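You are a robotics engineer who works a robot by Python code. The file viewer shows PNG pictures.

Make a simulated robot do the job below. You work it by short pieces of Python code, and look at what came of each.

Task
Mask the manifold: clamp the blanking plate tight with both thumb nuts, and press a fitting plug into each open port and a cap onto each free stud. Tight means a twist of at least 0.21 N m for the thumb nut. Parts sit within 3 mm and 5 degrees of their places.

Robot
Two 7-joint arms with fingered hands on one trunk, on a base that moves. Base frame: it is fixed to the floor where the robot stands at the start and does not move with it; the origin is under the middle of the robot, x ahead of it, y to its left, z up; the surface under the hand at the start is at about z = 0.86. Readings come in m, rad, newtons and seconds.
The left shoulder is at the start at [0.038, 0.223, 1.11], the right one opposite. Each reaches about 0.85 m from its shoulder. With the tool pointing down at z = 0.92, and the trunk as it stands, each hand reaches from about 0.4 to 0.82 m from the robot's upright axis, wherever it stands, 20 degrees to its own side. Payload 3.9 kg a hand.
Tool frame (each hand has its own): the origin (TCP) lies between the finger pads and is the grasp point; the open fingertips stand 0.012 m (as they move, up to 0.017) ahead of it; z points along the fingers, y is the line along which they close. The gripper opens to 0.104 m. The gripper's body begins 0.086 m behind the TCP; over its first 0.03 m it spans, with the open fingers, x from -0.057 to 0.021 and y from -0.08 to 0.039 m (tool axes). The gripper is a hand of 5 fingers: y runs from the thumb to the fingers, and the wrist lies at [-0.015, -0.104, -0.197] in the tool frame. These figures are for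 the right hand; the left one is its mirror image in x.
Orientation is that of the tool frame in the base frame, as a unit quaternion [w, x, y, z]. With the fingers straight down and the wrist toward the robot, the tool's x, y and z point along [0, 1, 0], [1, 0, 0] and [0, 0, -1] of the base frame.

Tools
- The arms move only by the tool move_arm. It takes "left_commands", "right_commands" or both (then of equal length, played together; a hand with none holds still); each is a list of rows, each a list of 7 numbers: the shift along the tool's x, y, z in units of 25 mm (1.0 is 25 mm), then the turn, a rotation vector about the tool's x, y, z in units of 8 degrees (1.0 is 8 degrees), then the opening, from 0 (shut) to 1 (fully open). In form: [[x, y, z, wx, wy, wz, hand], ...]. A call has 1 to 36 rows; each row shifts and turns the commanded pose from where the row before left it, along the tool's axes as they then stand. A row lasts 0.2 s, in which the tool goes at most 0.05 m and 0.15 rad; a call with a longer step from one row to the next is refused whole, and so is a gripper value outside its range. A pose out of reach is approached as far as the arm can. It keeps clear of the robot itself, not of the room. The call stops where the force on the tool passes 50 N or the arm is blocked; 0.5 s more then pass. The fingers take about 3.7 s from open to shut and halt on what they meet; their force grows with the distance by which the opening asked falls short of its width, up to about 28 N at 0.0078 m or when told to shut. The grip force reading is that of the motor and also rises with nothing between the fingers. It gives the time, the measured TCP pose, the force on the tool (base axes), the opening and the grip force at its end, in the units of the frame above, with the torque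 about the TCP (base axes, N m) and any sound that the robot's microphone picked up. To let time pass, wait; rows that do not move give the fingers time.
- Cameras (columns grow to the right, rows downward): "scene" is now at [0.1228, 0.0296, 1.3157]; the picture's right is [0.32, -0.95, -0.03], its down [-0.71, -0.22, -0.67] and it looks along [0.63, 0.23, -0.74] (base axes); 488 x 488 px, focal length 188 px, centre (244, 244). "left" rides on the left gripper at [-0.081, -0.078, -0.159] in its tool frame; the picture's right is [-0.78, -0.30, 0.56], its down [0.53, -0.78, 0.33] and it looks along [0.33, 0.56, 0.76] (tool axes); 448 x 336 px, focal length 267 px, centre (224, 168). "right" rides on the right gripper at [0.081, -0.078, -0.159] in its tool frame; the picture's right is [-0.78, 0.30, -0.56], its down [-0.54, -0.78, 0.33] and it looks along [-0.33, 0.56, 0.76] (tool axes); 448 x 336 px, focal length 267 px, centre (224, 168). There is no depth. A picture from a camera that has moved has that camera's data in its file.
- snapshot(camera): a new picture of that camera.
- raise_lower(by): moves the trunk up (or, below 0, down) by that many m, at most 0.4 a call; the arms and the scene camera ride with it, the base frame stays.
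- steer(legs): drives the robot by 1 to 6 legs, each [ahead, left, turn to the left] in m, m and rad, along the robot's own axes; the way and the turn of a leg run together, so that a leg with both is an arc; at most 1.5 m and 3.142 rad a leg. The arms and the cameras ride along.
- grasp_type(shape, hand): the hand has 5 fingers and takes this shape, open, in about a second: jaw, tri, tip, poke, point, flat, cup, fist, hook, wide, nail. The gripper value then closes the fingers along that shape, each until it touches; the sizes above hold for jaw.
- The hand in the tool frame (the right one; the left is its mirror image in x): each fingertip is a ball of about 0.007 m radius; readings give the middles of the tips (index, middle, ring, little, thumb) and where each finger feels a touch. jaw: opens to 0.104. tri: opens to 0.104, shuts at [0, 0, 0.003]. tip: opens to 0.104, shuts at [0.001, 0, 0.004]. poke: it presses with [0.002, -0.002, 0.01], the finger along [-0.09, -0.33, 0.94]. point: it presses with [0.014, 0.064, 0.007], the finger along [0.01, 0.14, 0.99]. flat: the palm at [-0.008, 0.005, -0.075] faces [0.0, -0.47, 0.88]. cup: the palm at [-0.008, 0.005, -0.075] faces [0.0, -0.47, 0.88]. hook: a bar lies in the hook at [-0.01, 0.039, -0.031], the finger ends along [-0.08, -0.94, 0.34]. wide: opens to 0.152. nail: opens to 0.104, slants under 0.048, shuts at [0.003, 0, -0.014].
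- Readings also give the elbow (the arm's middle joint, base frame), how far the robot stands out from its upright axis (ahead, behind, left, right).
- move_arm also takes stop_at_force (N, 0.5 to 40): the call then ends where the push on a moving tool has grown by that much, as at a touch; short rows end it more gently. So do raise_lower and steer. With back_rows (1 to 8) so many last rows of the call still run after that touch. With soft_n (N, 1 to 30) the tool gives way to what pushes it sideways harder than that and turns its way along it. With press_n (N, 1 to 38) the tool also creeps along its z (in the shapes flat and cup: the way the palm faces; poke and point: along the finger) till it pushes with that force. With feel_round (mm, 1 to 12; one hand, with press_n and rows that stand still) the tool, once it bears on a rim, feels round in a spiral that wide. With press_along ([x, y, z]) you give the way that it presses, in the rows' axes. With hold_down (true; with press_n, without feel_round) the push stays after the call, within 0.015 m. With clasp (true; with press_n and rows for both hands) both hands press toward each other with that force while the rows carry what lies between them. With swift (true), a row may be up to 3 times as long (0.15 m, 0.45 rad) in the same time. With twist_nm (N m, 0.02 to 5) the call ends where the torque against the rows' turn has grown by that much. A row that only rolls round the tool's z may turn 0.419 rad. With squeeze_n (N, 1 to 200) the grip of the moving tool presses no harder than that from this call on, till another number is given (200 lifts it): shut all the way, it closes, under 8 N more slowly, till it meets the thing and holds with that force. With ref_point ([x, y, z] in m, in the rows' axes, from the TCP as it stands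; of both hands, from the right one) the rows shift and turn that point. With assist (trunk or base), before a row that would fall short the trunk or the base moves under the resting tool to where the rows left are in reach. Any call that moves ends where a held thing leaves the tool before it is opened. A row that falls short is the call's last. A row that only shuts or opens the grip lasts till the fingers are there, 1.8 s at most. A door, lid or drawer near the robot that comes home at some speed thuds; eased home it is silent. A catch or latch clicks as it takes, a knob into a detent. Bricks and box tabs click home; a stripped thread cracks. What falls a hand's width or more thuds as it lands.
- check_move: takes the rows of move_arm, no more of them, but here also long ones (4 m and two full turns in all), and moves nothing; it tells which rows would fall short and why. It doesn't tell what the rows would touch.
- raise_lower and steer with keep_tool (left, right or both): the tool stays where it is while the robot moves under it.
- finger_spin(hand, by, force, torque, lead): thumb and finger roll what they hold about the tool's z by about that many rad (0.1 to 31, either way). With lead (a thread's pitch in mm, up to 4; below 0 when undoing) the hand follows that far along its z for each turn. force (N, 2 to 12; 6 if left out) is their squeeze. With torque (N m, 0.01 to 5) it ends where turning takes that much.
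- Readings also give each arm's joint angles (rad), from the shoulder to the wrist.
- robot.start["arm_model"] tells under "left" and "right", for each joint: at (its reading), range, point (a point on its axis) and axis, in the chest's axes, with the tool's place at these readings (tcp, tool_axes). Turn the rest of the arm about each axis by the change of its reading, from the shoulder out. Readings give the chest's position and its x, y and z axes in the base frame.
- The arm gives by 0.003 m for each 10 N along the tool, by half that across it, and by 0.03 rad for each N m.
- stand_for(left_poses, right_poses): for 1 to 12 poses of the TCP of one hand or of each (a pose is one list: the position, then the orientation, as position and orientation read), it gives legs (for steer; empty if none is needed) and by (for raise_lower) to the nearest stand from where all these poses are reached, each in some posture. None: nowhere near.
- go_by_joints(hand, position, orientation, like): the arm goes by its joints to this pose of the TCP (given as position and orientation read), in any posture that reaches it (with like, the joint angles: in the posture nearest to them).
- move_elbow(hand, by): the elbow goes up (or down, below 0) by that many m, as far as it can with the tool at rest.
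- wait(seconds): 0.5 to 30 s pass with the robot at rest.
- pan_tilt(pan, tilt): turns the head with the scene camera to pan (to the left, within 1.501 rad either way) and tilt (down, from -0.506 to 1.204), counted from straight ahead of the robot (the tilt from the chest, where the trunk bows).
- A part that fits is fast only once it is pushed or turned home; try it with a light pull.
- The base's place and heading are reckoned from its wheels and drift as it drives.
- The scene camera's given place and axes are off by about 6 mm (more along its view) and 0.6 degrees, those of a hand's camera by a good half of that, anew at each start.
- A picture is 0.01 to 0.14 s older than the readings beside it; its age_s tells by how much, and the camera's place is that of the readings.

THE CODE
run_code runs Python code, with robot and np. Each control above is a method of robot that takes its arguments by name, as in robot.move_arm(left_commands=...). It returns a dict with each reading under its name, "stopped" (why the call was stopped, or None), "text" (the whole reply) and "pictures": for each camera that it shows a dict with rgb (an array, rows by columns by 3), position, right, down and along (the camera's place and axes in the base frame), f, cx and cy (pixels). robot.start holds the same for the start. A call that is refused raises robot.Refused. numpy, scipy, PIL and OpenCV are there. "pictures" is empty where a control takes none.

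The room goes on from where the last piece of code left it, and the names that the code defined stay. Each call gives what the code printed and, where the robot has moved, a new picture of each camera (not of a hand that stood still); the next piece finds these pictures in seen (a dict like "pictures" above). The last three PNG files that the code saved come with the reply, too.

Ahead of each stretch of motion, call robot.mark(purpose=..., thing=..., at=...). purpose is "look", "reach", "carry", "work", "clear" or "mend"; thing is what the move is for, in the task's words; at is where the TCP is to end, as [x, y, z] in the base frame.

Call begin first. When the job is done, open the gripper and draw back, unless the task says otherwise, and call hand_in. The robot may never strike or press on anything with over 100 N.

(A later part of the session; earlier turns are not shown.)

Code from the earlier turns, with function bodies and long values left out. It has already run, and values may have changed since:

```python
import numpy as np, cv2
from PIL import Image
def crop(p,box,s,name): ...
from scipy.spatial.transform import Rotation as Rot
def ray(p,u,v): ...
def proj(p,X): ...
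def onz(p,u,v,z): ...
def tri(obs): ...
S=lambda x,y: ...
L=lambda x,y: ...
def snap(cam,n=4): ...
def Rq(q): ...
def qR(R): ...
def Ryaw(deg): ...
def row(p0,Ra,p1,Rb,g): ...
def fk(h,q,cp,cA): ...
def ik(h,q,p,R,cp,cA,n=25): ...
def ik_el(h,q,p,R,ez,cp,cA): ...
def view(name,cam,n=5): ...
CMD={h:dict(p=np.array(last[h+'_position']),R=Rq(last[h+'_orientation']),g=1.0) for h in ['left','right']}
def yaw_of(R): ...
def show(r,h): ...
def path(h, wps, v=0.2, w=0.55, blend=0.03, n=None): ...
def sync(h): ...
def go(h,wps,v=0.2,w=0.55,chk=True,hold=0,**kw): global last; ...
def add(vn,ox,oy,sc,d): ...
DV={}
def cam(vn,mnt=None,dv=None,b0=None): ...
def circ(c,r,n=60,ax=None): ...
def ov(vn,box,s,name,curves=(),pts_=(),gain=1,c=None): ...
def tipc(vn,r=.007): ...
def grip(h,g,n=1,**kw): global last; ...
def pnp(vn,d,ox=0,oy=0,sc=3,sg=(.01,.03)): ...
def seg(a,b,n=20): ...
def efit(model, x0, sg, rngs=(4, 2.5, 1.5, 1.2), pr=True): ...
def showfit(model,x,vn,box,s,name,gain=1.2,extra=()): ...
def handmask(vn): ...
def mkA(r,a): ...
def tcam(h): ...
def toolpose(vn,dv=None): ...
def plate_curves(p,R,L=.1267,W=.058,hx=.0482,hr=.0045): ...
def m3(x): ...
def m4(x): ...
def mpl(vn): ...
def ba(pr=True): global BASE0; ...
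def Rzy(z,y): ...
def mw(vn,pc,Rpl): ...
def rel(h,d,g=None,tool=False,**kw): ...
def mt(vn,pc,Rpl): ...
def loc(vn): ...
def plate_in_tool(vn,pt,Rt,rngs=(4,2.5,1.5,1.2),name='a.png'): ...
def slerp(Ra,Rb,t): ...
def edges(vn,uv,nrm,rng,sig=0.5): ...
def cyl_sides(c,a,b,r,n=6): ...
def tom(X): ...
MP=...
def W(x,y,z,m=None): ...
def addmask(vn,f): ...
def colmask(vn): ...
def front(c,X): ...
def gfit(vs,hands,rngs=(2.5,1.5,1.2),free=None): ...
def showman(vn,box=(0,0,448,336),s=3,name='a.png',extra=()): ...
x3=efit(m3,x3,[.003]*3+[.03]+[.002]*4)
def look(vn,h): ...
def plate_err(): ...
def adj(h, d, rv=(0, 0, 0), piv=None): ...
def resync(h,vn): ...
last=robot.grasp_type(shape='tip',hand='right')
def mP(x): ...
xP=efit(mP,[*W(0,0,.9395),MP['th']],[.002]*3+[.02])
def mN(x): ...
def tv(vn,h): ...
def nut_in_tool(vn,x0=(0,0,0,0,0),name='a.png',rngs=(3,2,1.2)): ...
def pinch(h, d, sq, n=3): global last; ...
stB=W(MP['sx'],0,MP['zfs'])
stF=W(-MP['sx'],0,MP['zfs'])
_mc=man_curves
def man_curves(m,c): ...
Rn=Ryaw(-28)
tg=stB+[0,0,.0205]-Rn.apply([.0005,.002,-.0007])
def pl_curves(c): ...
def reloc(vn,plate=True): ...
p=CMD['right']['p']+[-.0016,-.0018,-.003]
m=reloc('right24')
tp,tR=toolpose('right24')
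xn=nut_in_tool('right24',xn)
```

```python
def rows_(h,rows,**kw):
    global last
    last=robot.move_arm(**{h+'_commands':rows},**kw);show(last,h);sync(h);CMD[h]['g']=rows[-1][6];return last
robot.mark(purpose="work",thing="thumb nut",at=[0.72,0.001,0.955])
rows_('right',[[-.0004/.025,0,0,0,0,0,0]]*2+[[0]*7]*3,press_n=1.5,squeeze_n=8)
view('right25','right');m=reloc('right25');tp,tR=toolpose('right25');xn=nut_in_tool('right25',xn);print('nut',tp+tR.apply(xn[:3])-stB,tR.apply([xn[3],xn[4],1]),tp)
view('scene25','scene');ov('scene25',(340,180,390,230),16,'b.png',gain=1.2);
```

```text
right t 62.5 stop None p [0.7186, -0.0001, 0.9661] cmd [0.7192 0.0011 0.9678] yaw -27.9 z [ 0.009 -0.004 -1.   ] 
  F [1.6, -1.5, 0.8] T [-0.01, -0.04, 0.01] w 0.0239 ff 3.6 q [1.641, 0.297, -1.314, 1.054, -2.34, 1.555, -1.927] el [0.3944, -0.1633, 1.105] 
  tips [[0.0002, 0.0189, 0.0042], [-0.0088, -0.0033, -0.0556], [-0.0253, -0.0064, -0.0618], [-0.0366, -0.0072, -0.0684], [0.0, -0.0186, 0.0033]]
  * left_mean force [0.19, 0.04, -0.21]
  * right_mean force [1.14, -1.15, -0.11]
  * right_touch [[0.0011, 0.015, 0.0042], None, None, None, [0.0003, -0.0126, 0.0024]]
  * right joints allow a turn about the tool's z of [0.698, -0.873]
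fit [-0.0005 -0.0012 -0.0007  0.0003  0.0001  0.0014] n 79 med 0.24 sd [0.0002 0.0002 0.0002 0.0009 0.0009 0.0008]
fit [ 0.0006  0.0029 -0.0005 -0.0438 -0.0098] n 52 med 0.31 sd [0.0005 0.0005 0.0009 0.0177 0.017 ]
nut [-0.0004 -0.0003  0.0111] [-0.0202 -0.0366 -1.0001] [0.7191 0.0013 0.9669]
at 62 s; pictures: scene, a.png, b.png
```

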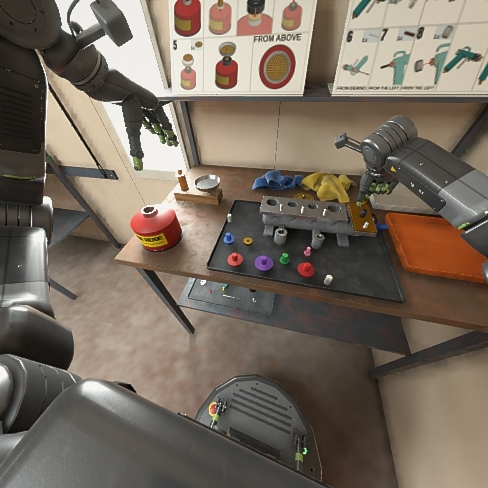

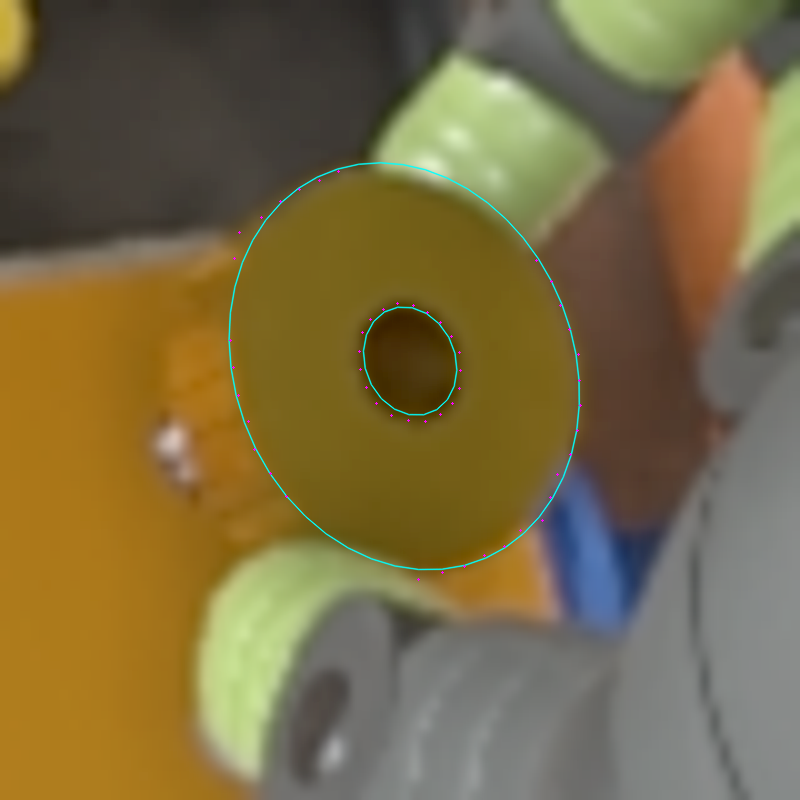

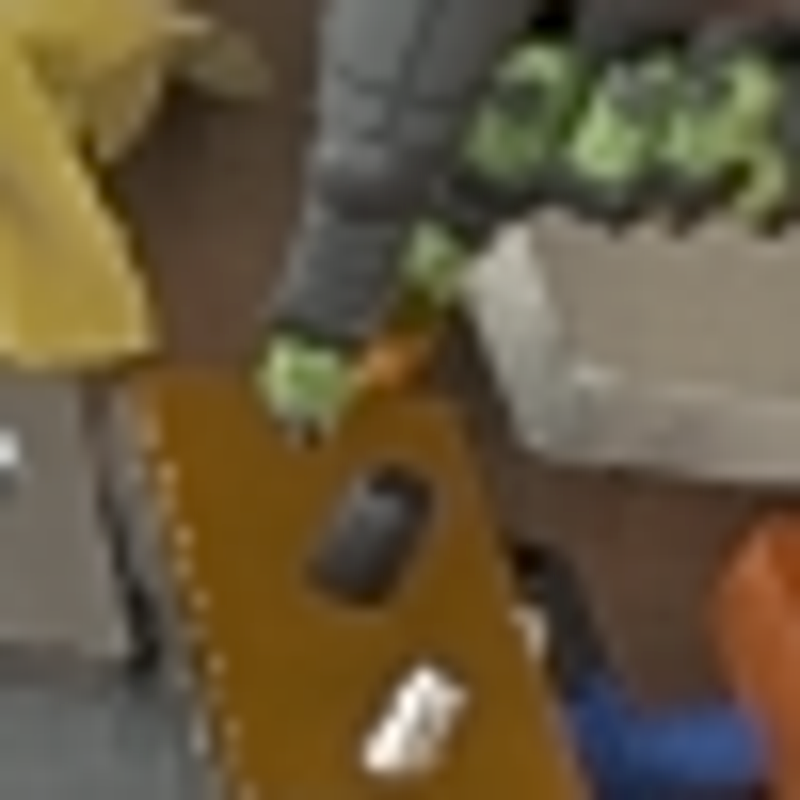

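```python
rows_('right',[[-.0001/.025,.0004/.025,.0005/.025,0,0,0,0]]*2+[[0]*7]*4,press_n=2.2)
def nutcheck(vn,h,stud):
    global tp,tR,xn
    view(vn,h);reloc(vn);tp,tR=toolpose(vn);xn=nut_in_tool(vn,xn);print('nut',tp+tR.apply(xn[:3])-stud,tR.apply([xn[3],xn[4],1]),'tcp',tp)
nutcheck('right26','right',stB)
```

```text
right t 64.2 stop None p [0.7196, -0.0008, 0.96] cmd [ 0.7186 -0.0001  0.9661] yaw -27.9 z [ 0.007 -0.003 -1.   ] 
  F [-0.4, -0.8, 0.1] T [0.03, 0.0, 0.0] w 0.024 ff 3.5 q [1.632, 0.295, -1.318, 1.051, -2.344, 1.545, -1.925] el [0.3909, -0.1636, 1.0999] 
  tips [[0.0002, 0.0189, 0.0042], [-0.0088, -0.0033, -0.0556], [-0.0253, -0.0064, -0.0618], [-0.0366, -0.0072, -0.0684], [0.0001, -0.0188, 0.0029]]
  * left_mean force [0.05, -0.01, -0.18]
  * right_mean force [0.04, -0.66, -0.58]
  * right_touch [[0.0005, 0.0143, 0.0047], None, None, None, [0.0002, -0.0132, 0.0025]]
  * right joints allow a turn about the tool's z of [0.698, -0.873]
fit [-0.0001  0.0002 -0.0006 -0.0003  0.0004 -0.0003] n 65 med 0.24 sd [0.0002 0.0002 0.0003 0.0009 0.0009 0.0008]
fit [ 0.0007  0.0027 -0.0004 -0.0367 -0.0179] n 53 med 0.19 sd [0.0004 0.0004 0.0008 0.0146 0.0139]
nut [-0.0015 -0.0012  0.0043] [-0.0251 -0.0285 -1.0001] tcp [0.7182 0.0002 0.9602]
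at 64 s; pictures: scene, right, a.png
```

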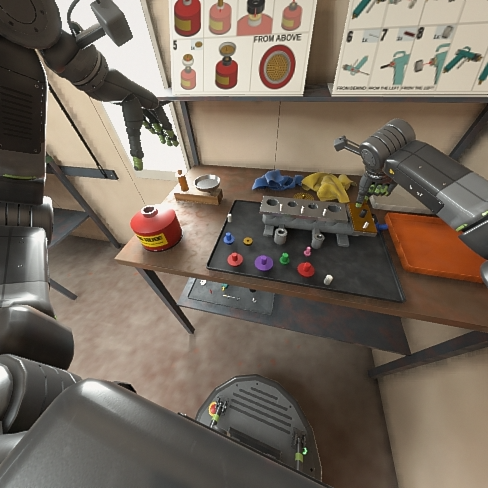

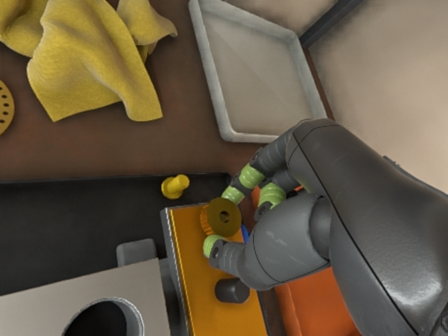

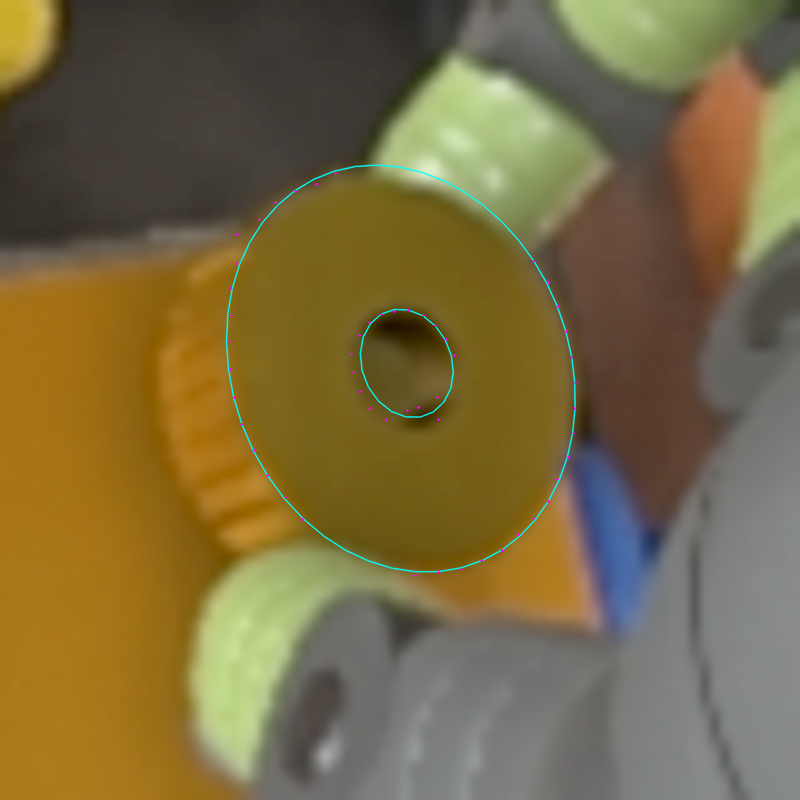

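```python
rows_('right',[[0]*7]*5,press_n=2.0)
nutcheck('right27','right',stB)
```

```text
right t 65.5 stop None p [0.7196, -0.0016, 0.9554] cmd [ 0.7196 -0.0008  0.96  ] yaw -27.9 z [ 0.007 -0.003 -1.   ] 
  F [0.6, -2.1, -0.4] T [0.0, 0.04, -0.03] w 0.0233 ff 3.7 q [1.627, 0.297, -1.319, 1.054, -2.346, 1.541, -1.92] el [0.3914, -0.1617, 1.1016] 
  tips [[0.0002, 0.0189, 0.0042], [-0.0088, -0.0033, -0.0556], [-0.0253, -0.0064, -0.0618], [-0.0366, -0.0072, -0.0684], [0.0001, -0.0188, 0.0029]]
  * left_mean force [0.04, 0.02, 0.17]
  * right_mean force [-0.19, -1.12, -0.13]
  * right_touch [[0.0013, 0.0144, 0.0041], None, None, None, [0.0012, -0.0128, 0.0035]]
  * right joints allow a turn about the tool's z of [0.698, -0.873]
fit [-0.0008 -0.0003 -0.0002 -0.0003 -0.0005  0.0012] n 81 med 0.3 sd [0.0002 0.0002 0.0002 0.0009 0.0009 0.0008]
fit [ 0.0002  0.0031 -0.0006  0.0239 -0.0187] n 51 med 0.18 sd [0.0005 0.0005 0.001  0.0155 0.0135]
nut [ 0.0002 -0.0017  0.0009] [ 0.0009  0.0277 -1.0001] tcp [0.7197 0.0003 0.9566]
at 65 s; pictures: scene, right, a.png
```

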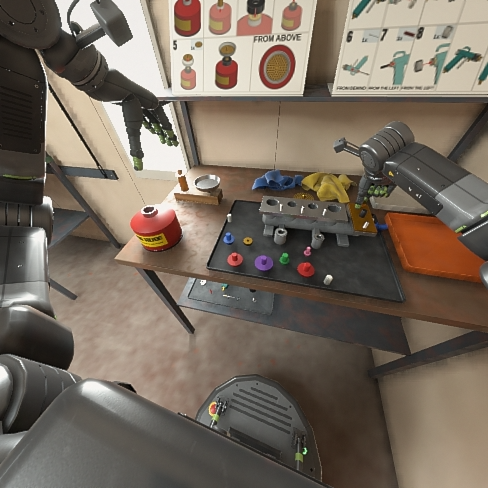

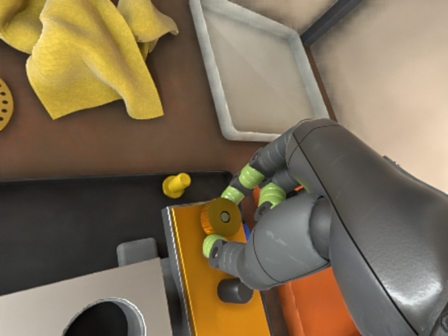

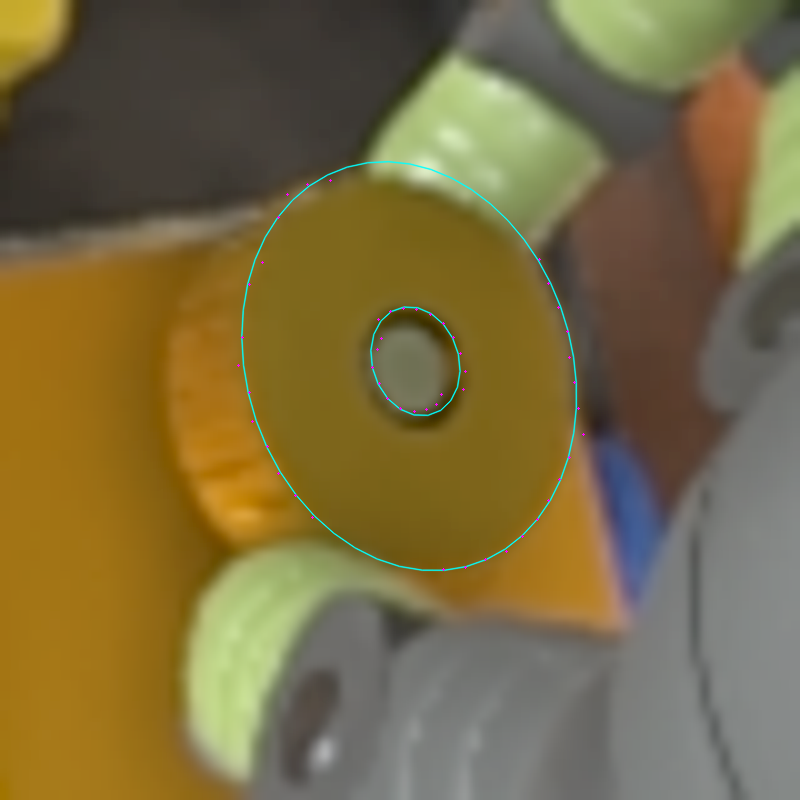

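```python
rows_('right',[[-.0003/.025,.0004/.025,0,0,0,0,0]]*2+[[0]*7]*3,press_n=2.0)
nutcheck('right28','right',stB)
```

```text
right t 67.0 stop None p [0.7203, -0.0023, 0.9564] cmd [ 0.7196 -0.0016  0.9554] yaw -27.9 z [ 0.007 -0.003 -1.   ] 
  F [-1.8, -0.4, 1.7] T [-0.01, 0.02, -0.03] w 0.0222 ff 8.0 q [1.625, 0.297, -1.321, 1.049, -2.346, 1.536, -1.923] el [0.3914, -0.1617, 1.1016] 
  tips [[0.0003, 0.0181, 0.0045], [-0.0084, -0.0033, -0.0577], [-0.0258, -0.0052, -0.064], [-0.0371, -0.0062, -0.0692], [-0.0007, -0.0191, 0.0034]]
  * left_mean force [0.26, -0.05, -0.18]
  * right_mean force [-0.65, -0.74, 1.81]
  * right_touch [[0.0008, 0.0136, 0.0041], None, None, None, [0.0008, -0.0137, 0.003]]
  * right joints allow a turn about the tool's z of [0.698, -0.873]
fit [ 0.0005  0.0002 -0.0008 -0.0015  0.0014  0.0005] n 82 med 0.3 sd [0.0002 0.0002 0.0002 0.0009 0.0009 0.0008]
fit [-0.      0.0025 -0.0005  0.017  -0.0047] n 51 med 0.17 sd [0.0005 0.0005 0.001  0.0161 0.0151]
nut [ 0.0004 -0.0024 -0.0001] [ 0.0112  0.0138 -1.    ] tcp [ 0.7207 -0.0005  0.9557]
at 67 s; pictures: scene, a.png
```

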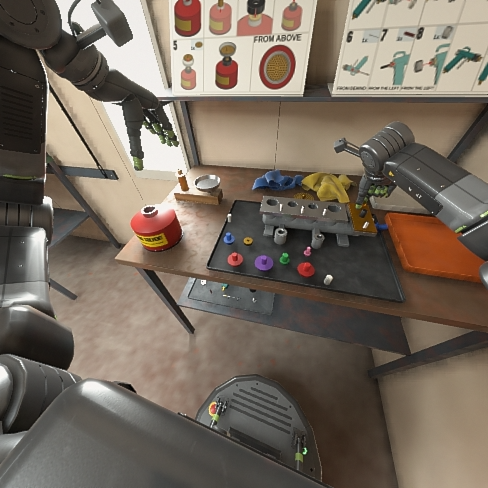

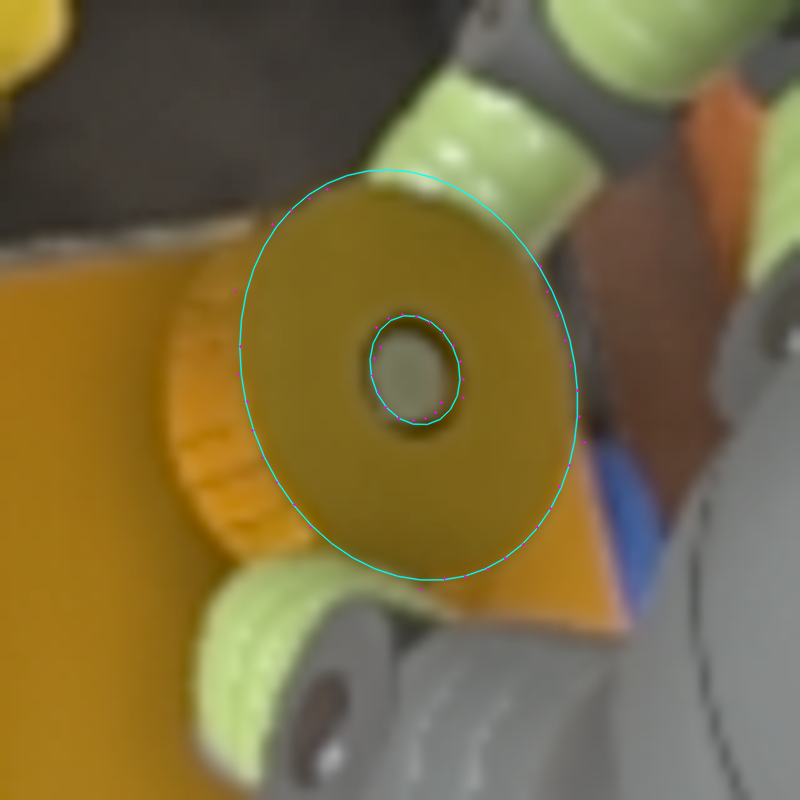

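```python
robot.mark(purpose="work",thing="thumb nut",at=[0.7205,-0.001,0.954])
last=robot.finger_spin(hand='right',by=16,force=6,torque=0.3,lead=1.25);show(last,'right');sync('right')
nutcheck('right29','right',stB)
```

```text
right t 132.2 stop None p [0.7103, -0.0015, 0.9522] cmd [ 0.7203 -0.0023  0.9564] yaw -41.9 z [ 0.001 -0.002 -1.   ] 
  F [-2.4, -0.3, 4.2] T [-0.03, -0.09, -0.01] w 0.0338 ff 0.0 q [1.655, 0.236, -1.386, 0.981, -2.33, 1.651, -1.702] el [0.393, -0.1418, 1.1089] 
  tips [[0.0005, 0.0271, 0.004], [-0.0088, -0.0019, -0.0588], [-0.0256, -0.0053, -0.065], [-0.0368, -0.0053, -0.0706], [-0.0011, -0.0168, 0.002]]
  * left_mean force [0.05, 0.12, 0.01]
  * right_mean force [-0.61, -0.21, 4.03]
  * right_touch [[0.0042, 0.0292, 0.0119], None, None, None, [0.0016, -0.02, 0.0123]]
  * fingers rolled 16.005
  * strokes 24
fit [ 0.0001 -0.0008  0.0001  0.0009  0.0002 -0.0016] n 79 med 0.18 sd [0.0002 0.0002 0.0002 0.0009 0.0008 0.0008]
fit [-0.0025  0.0018 -0.0021 -0.0374 -0.0061] n 23 med 0.25 sd [0.0007 0.0006 0.0012 0.026  0.0294]
nut [-0.0114 -0.0025 -0.0003] [-0.0286 -0.0251 -1.    ] tcp [0.7113 0.0013 0.9538]
at 132 s; pictures: scene, right, a.png
```

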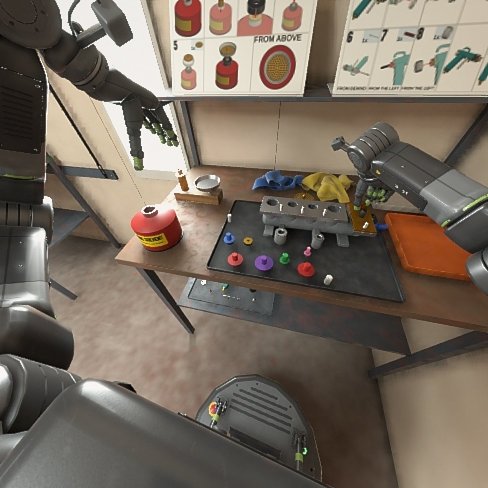

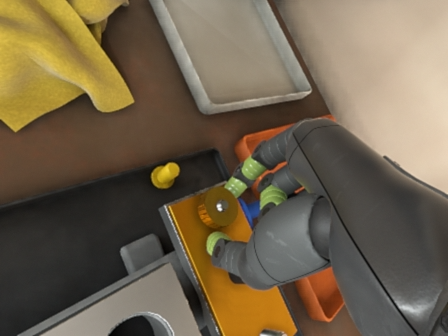

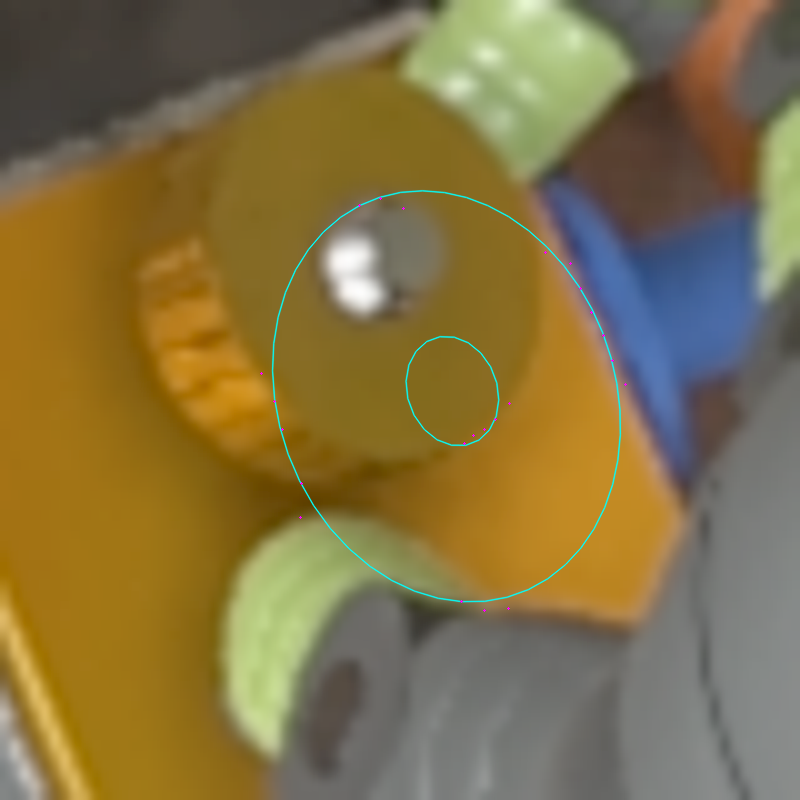

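```python
print(last['text'][-700:])
xn=np.r_[tR.inv().apply(np.array([.7228,-.0005,.9523])-tp),0,0];print(xn)
xn=nut_in_tool('right29',xn);print('nut',tp+tR.apply(xn[:3]))
ov('right29',(130,130,330,330),5,'b.png',gain=1.3);
```

```text
orce: 0.0
right_shape: tip
right_fingertips: [[0.0005, 0.0271, 0.004], [-0.0088, -0.0019, -0.0588], [-0.0256, -0.0053, -0.065], [-0.0368, -0.0053, -0.0706], [-0.0011, -0.0168, 0.002]]
right_touch: [[0.0042, 0.0292, 0.0119], -, -, -, [0.0016, -0.02, 0.0123]]
right_joint angles: [1.655, 0.236, -1.386, 0.981, -2.33, 1.651, -1.702]
right_elbow: [0.393, -0.1418, 1.1089]
trunk travel left (down, up): [-0.228, 0.163]
robot x, y, heading: [0.0202, 0.1218, 0.049]
stands out: [0.727, 0.403, 0.572, 0.353]
chest position: [0.0215, 0.1224, 1.1123]
chest axes: [[0.9941, 0.0474, -0.0976], [-0.0478, 0.9989, -0.0015], [0.0975, 0.0062, 0.9952]]
head pan, tilt: [0.326, 0.744]
fingers rolled: 16.005
strokes: 24
[0.0063 0.0098 0.0015 0.     0.    ]
fit [ 0.0068  0.0078 -0.0034  0.0675  0.0179] n 59 med 0.34 sd [0.0005 0.0005 0.001  0.0139 0.0156]
nut [0.7217 0.0012 0.9572]
at 132 s; pictures: a.png, b.png
```

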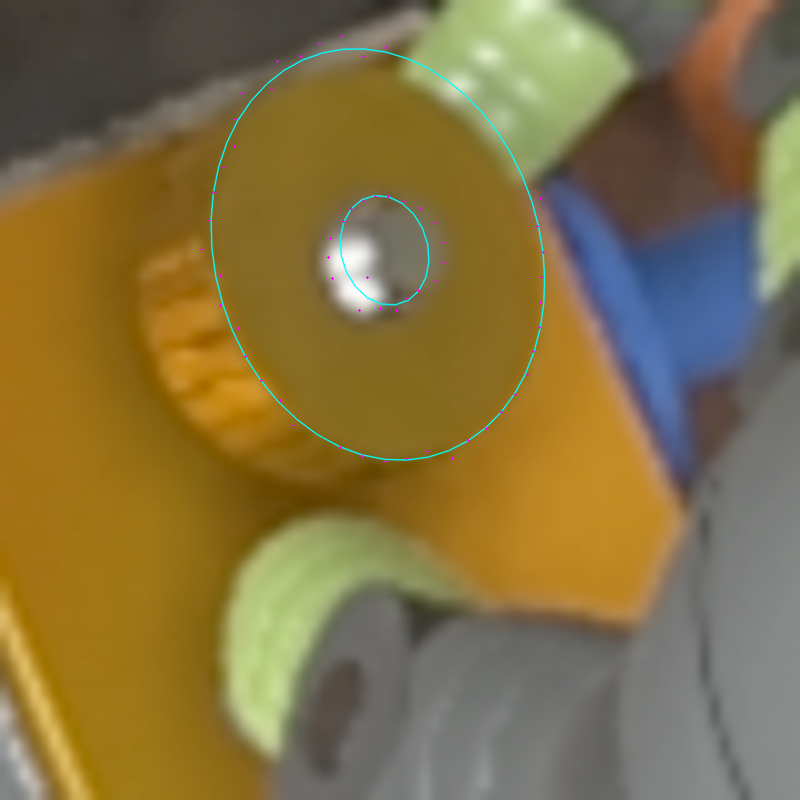

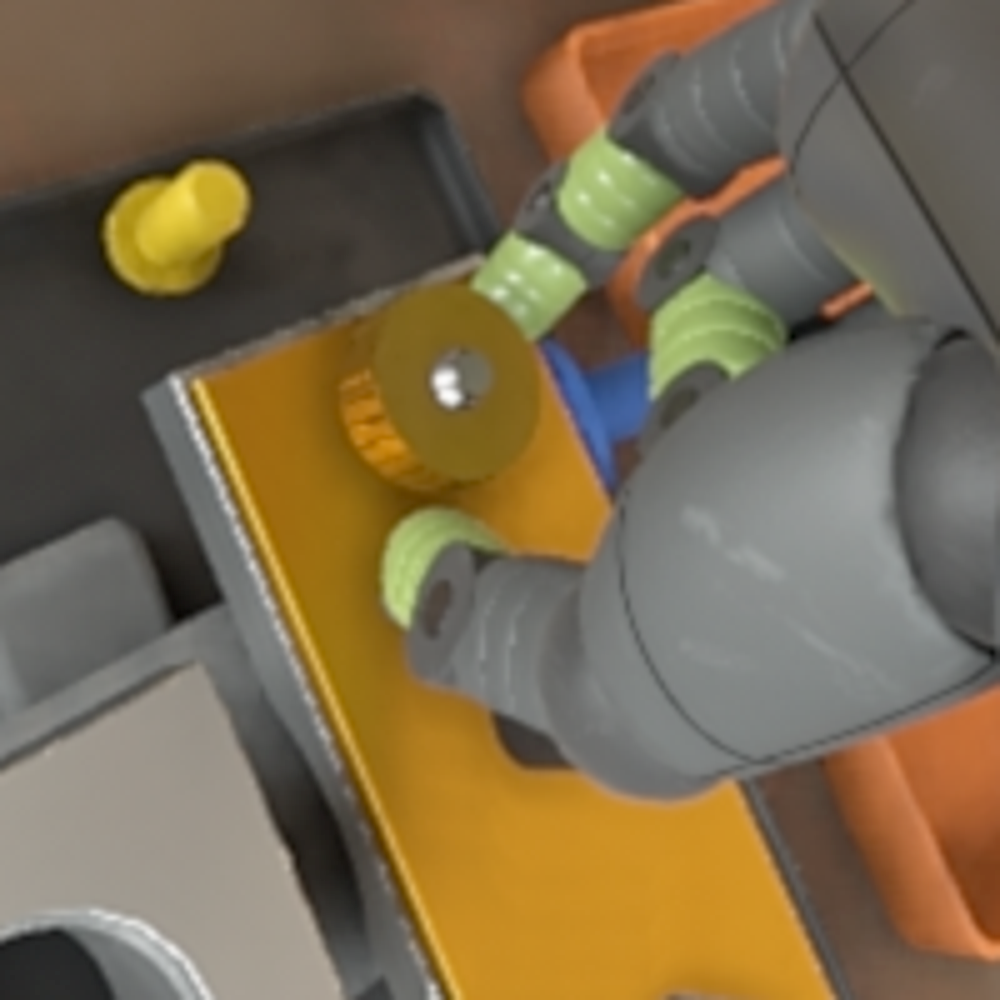

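```python
sB=onz(cam('right29'),184+40.2,180+25.3,.9563);print(sB)
resync('right','right29');CMD['right']['g']=0.325
robot.mark(purpose="work",thing="thumb nut",at=[0.7215,-0.0005,0.9555])
Rn=Ryaw(-16);tg=np.array([sB[0],sB[1],.9553])-Rn.apply([.0003,.001,0])
go('right',[(CMD['right']['p']+[0.001,0,.003],None,0.38),(tg,Rn,0.38)],v=0.03,w=0.4,hold=1)
xn=np.array([0,.001,.002,0,0]);nutcheck('right30','right',stB)
```

```text
[ 0.7212 -0.0008  0.9563]
right t 134.5 stop None p [0.7197, -0.0009, 0.9538] cmd [ 0.7202 -0.0008  0.9553] yaw -16.1 z [-0.003  0.008 -1.   ] 
  F [0.8, 0.3, 0.3] T [-0.03, -0.04, 0.03] w 0.0396 ff 0.0 q [1.641, 0.368, -1.363, 1.11, -2.239, 1.407, -2.082] el [0.3871, -0.1845, 1.1037] 
  tips [[0.0005, 0.0271, 0.004], [-0.0095, -0.0036, -0.0472], [-0.0251, -0.0065, -0.0559], [-0.0368, -0.0087, -0.0625], [0.0001, -0.0285, 0.0034]]
  * right joints allow a turn about the tool's z of [0.873, -0.698]
fit [ 0.0004 -0.0015 -0.0004  0.0002  0.0005  0.0001] n 91 med 0.29 sd [0.0002 0.0002 0.0002 0.0009 0.0008 0.0008]
fit [-0.0007  0.0025  0.0028  0.0199 -0.009 ] n 53 med 0.18 sd [0.0004 0.0004 0.0008 0.0125 0.0114]
nut [ 0.0005 -0.0021 -0.004 ] [-0.0034  0.0254 -0.9999] tcp [ 0.7207 -0.0001  0.9551]
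at 135 s; pictures: scene, right, a.png
```

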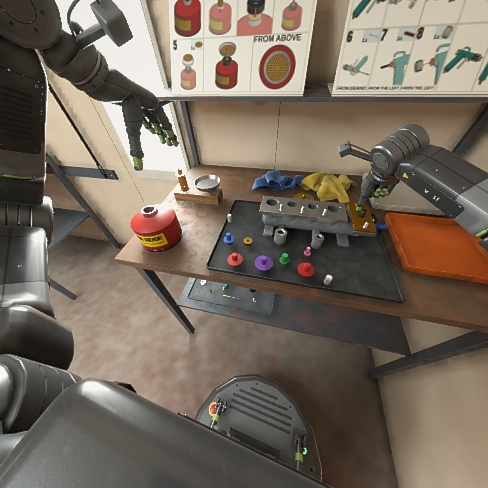

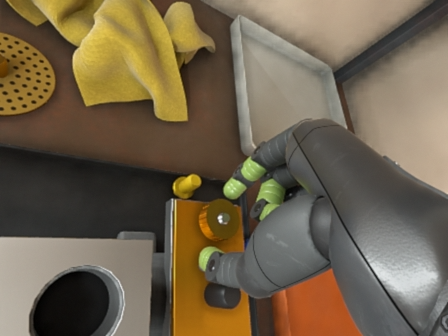

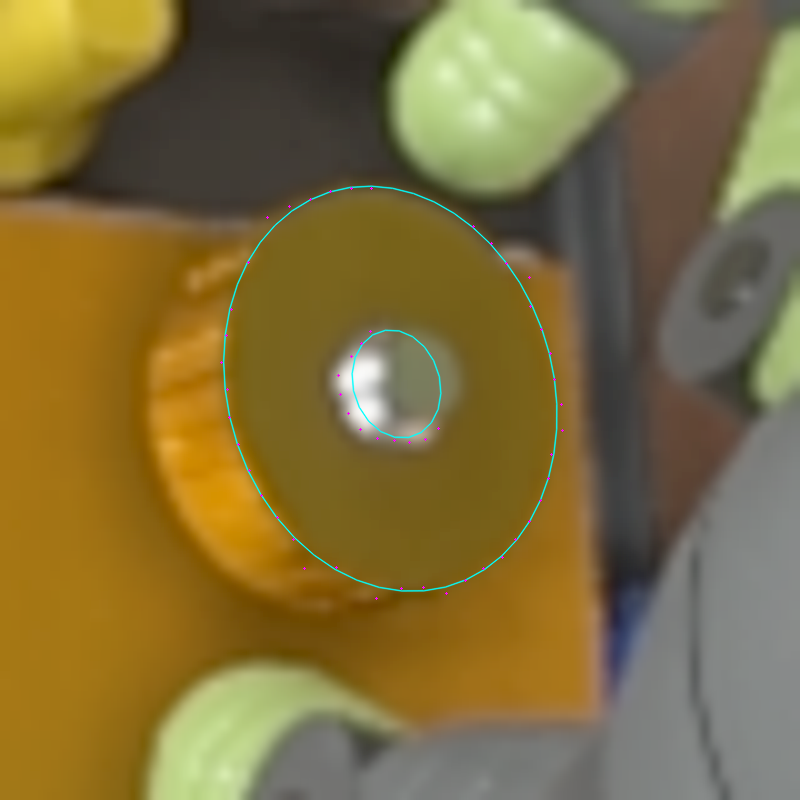

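```python
pinch('right',[-.0004,.0008,.0008],18,n=3)
nutcheck('right31','right',stB)
```

```text
right t 136.6 stop None p [0.7219, -0.0022, 0.9525] cmd [ 0.7209 -0.0014  0.9545] yaw -16.2 z [-0.003  0.008 -1.   ] 
  F [-0.1, -0.6, 0.3] T [-0.03, 0.01, -0.02] w 0.0197 ff 8.2 q [1.639, 0.37, -1.363, 1.108, -2.239, 1.405, -2.082] el [0.3871, -0.1845, 1.1037] 
  tips [[-0.0005, 0.0174, 0.0044], [-0.0091, -0.0036, -0.0563], [-0.0255, -0.0067, -0.063], [-0.0358, -0.0071, -0.0685], [0.0003, -0.0203, 0.0025]]
  * left_mean force [0.15, 0.18, -0.11]
  * right_mean force [-1.28, -0.56, 0.18]
  * right_touch [[0.0024, 0.013, 0.0042], None, None, None, [0.0002, -0.0144, 0.0035]]
  * right joints allow a turn about the tool's z of [0.873, -0.698]
fit [-0.0003 -0.0015 -0.0001  0.0001  0.0002  0.0006] n 94 med 0.2 sd [0.0002 0.0002 0.0002 0.0008 0.0009 0.0008]
fit [ 0.0006  0.0014  0.0013  0.0237 -0.016 ] n 42 med 0.17 sd [0.0006 0.0006 0.0012 0.0172 0.0148]
nut [ 0.0004 -0.0019 -0.0035] [-0.011   0.0331 -0.9998] tcp [ 0.7213 -0.0013  0.9542]
at 137 s; pictures: scene, right, a.png
```

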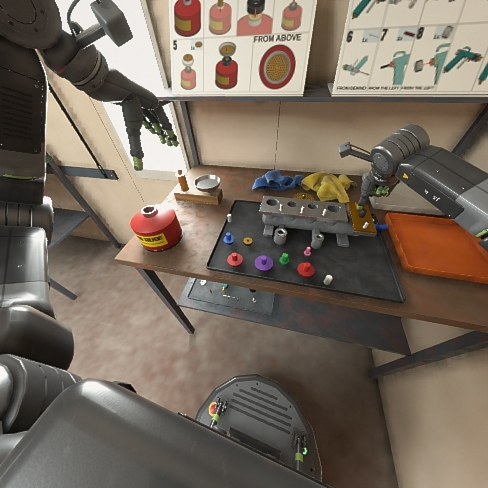

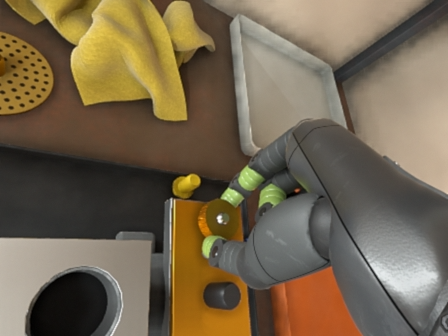

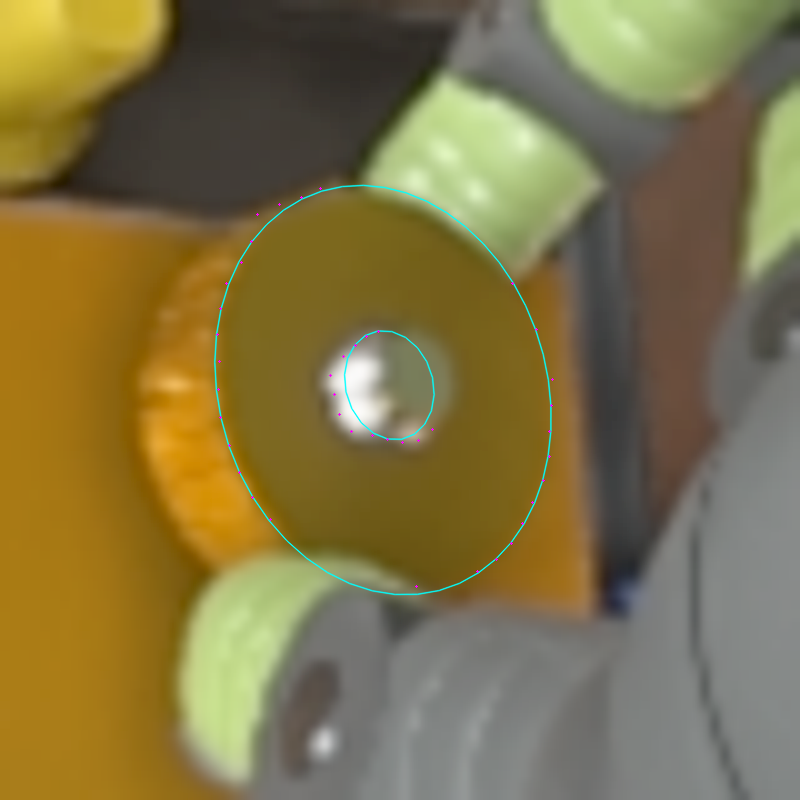

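```python
def twist(h,deg,step=3,nm=0.27,sq=22,pre=2):
    n=int(round(deg/step));rows=[[0]*7]*pre+[[0,0,0,0,0,deg/n/8,0]]*n+[[0]*7]*2
    c=robot.check_move(**{h+'_commands':rows});assert 'every row is in reach' in c,c['text']
    return rows_(h,rows,twist_nm=nm,squeeze_n=sq)
twist('right',39)
nutcheck('right32','right',stB)
```

```text
right t 141.4 stop None p [0.7186, -0.0035, 0.9521] cmd [ 0.7209 -0.0014  0.9545] yaw -54.6 z [-0.002 -0.001 -1.   ] 
  F [-9.9, -2.9, 0.1] T [-0.02, 0.01, 0.26] w 0.0198 ff 22.0 q [1.684, 0.106, -1.419, 0.735, -2.323, 1.698, -1.599] el [0.3967, -0.095, 1.1159] 
  tips [[0.0026, 0.0145, 0.0037], [-0.0074, -0.0024, -0.0591], [-0.025, -0.0038, -0.0663], [-0.0378, -0.006, -0.0702], [-0.0009, -0.0183, 0.003]]
  * left_mean force [-0.01, 0.16, 0.14]
  * right_mean force [-9.38, -2.65, 0.16]
  * right_touch [[0.0038, 0.0116, 0.0036], None, None, None, [0.0011, -0.0147, 0.0029]]
  * right joints allow a turn about the tool's z of [0.175, -1.396]
fit [-0.      0.0001 -0.0001  0.0007  0.0001 -0.0007] n 65 med 0.23 sd [0.0002 0.0002 0.0003 0.0009 0.0009 0.0009]
fit [ 0.0023  0.0009  0.0021 -0.0063 -0.0249] n 39 med 0.19 sd [0.0005 0.0005 0.001  0.02   0.0176]
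nut [-0.0011 -0.0027 -0.0049] [-0.0221  0.0151 -1.    ] tcp [ 0.7189 -0.0026  0.9535]
at 141 s; pictures: scene, right, a.png
```

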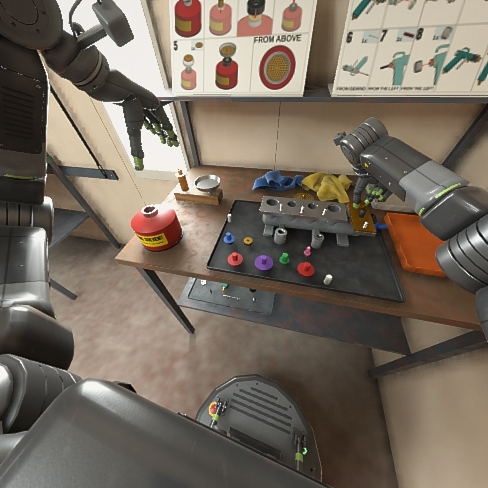

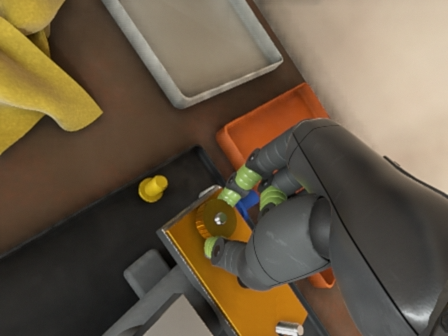

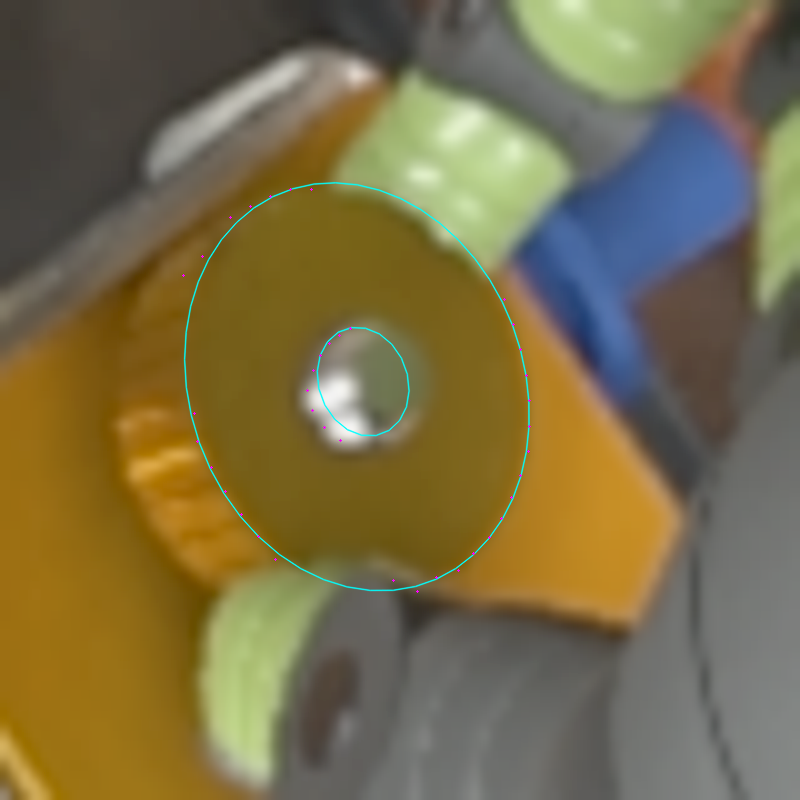

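```python
twist('right',7,step=1.4,nm=0.07,sq=28,pre=1)
```

```text
right t 142.5 stop stopped in row 4 (right hand): the torque grew by the amount asked; the commanded pose is now the measured one p [0.7164, 0.0022, 0.9507] cmd [ 0.7186 -0.0035  0.9521] yaw -55.2 z [-0.01  -0.003 -1.   ] 
  F [-8.7, 6.0, -1.4] T [-0.05, 0.04, 0.14] w 0.0135 ff 27.9 q [1.682, 0.098, -1.421, 0.731, -2.32, 1.71, -1.585] el [0.3977, -0.0991, 1.1181] 
  tips [[0.0041, -0.006, -0.0049], [-0.0079, -0.003, -0.0589], [-0.025, -0.0038, -0.0663], [-0.0378, -0.006, -0.0702], [0.0145, -0.0007, -0.0023]]
  * right joints allow a turn about the tool's z of [0.175, -1.396]
  * stopped in row 4 (right hand) the torque grew by the amount asked; the commanded pose is now the measured one
at 143 s; pictures: scene, right
```

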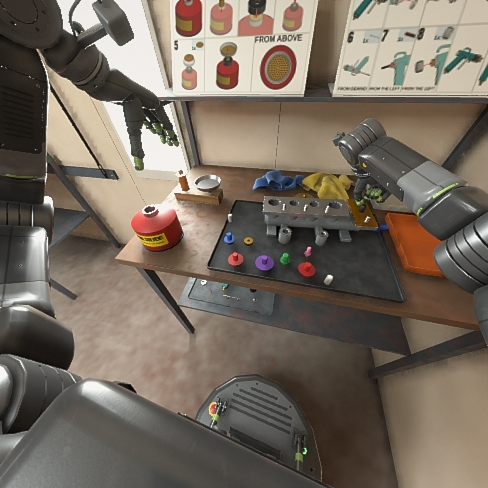

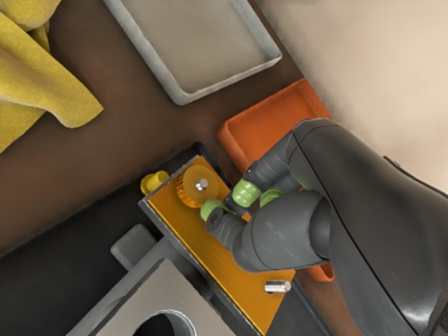

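```python
view('scene33','scene');view('right33','right')
Image.fromarray(np.vstack([ov('scene25',(245,180,400,265),8,None,gain=1.2),ov('scene33',(245,180,400,265),8,None,gain=1.2)])).save('a.png')
showman('right33',name='b.png',extra=pl_curves(cam('right33')));
```

```text
at 143 s; pictures: a.png, b.png
```

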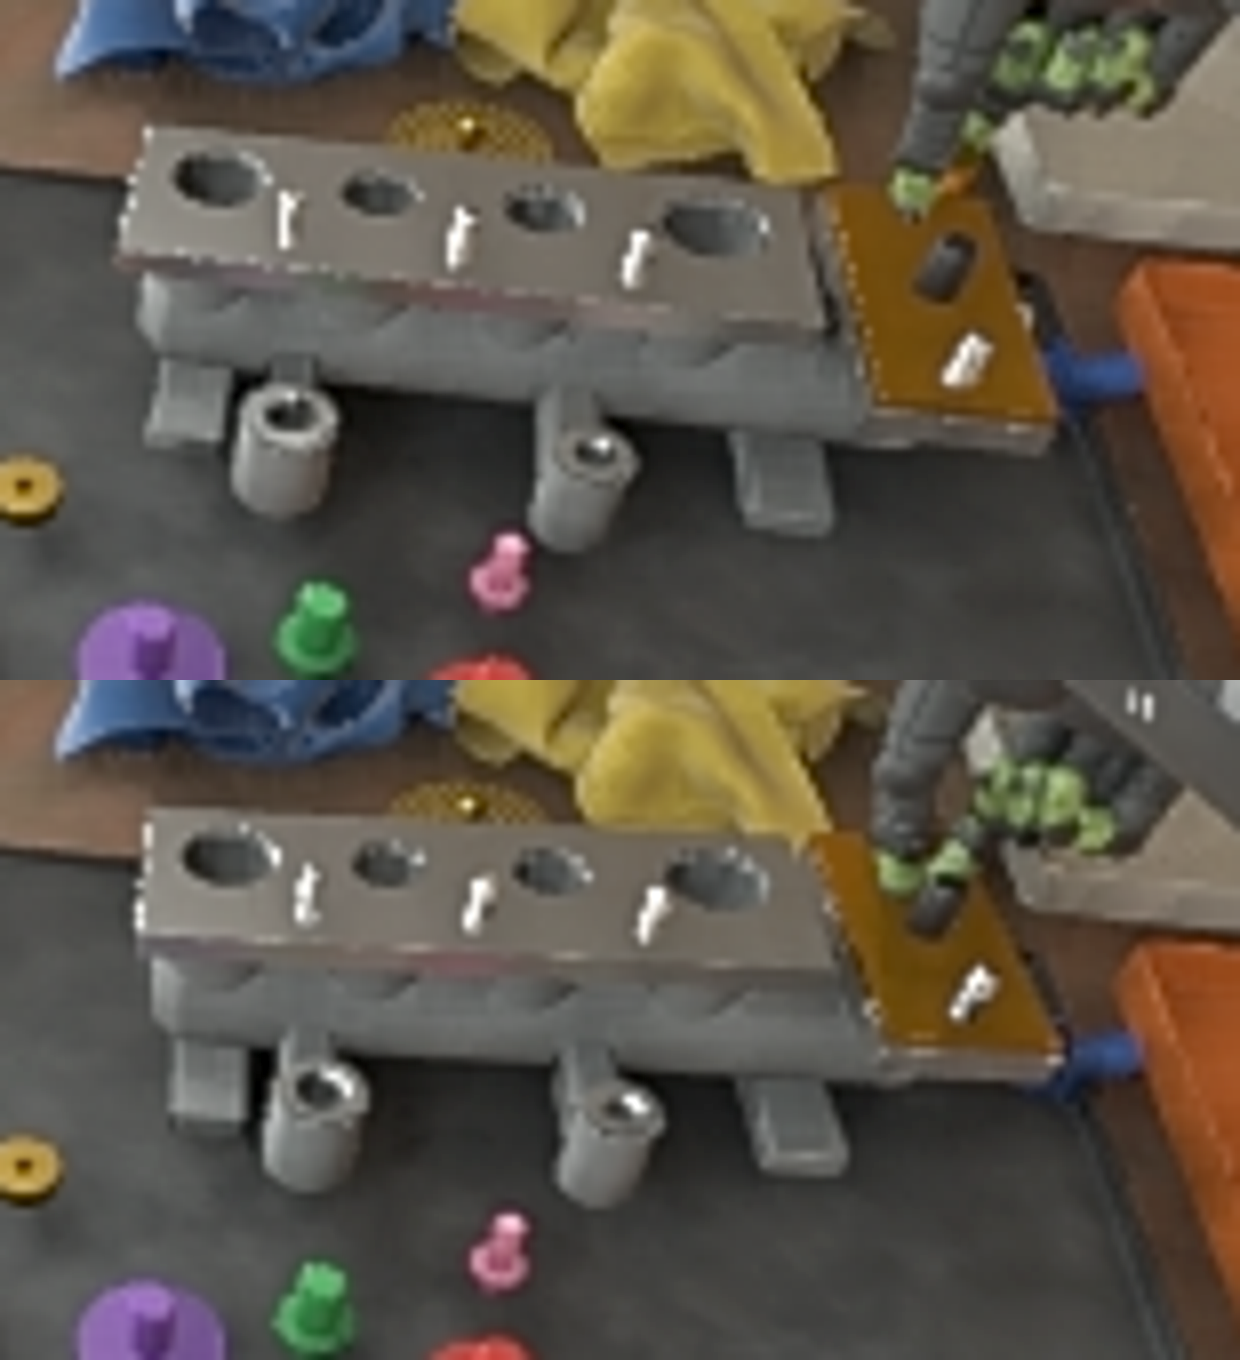

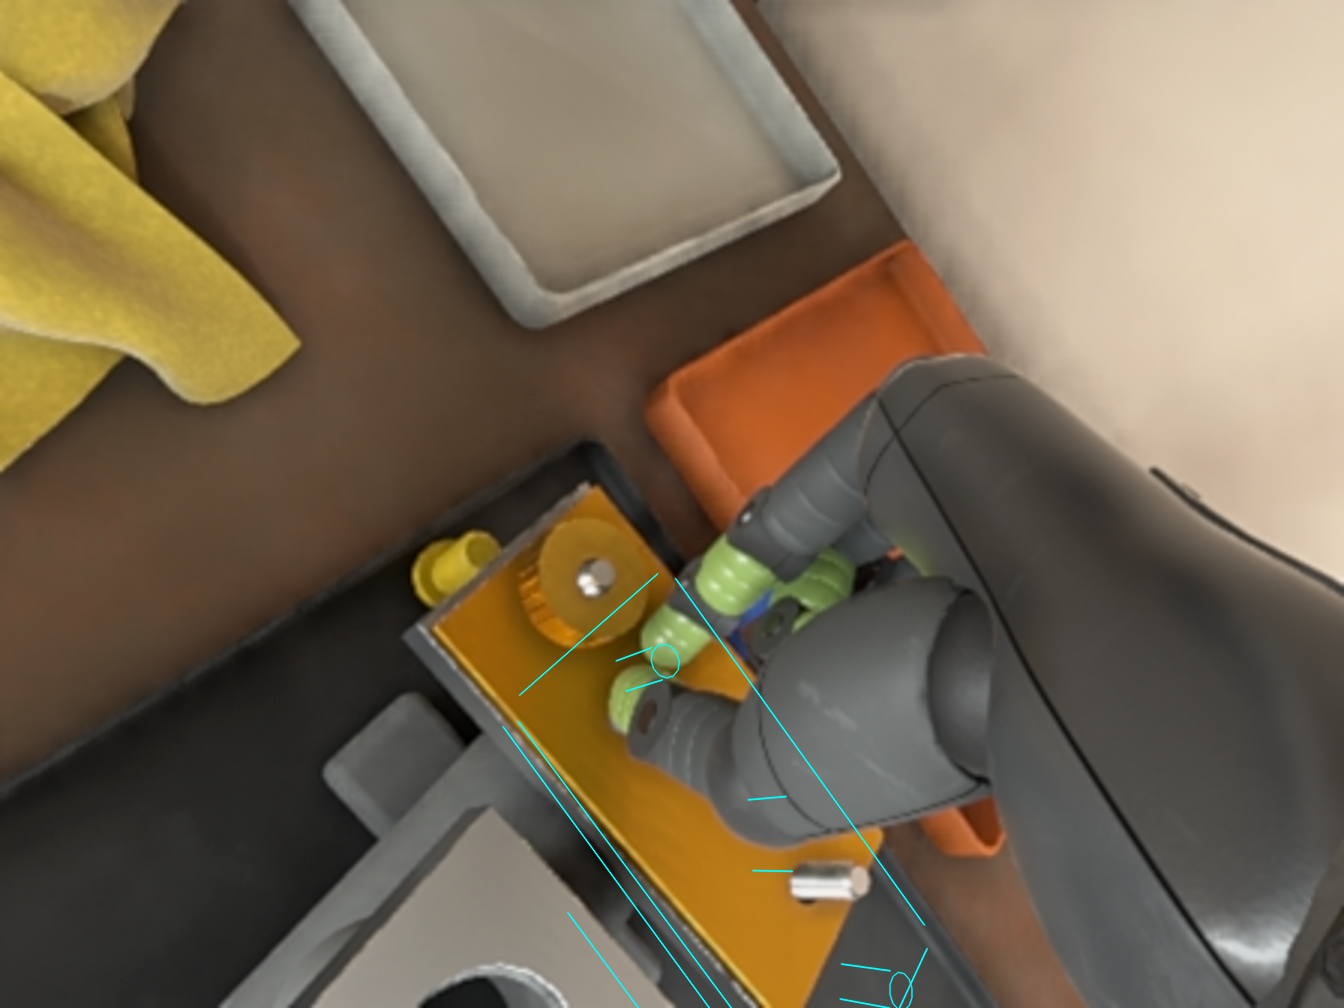

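```python
robot.mark(purpose="mend",thing="thumb nut",at=[0.717,0.002,0.985])
rel('right',[0,0,.034],g=0.0,v=0.04,squeeze_n=2)
view('right34','right');view('scene34','scene')
ov('right34',(0,0,448,336),3,'a.png');
```

```text
right t 144.9 stop None p [0.7189, -0.0027, 0.9843] cmd [0.7164 0.0022 0.9847] yaw -55.9 z [-0.005 -0.004 -1.   ] 
  F [-0.1, -0.1, 1.0] T [0.01, 0.05, 0.01] w 0.0 ff 2.9 q [1.744, 0.084, -1.414, 0.689, -2.302, 1.738, -1.625] el [0.3953, -0.0908, 1.1358] 
  tips [[0.0024, 0.0038, 0.004], [-0.0093, -0.0029, -0.0489], [-0.0248, -0.0076, -0.0571], [-0.0352, -0.0079, -0.0628], [0.0002, -0.0077, 0.0026]]
  * right joints allow a turn about the tool's z of [0.175, -1.396]
at 145 s; pictures: scene, right, a.png
```

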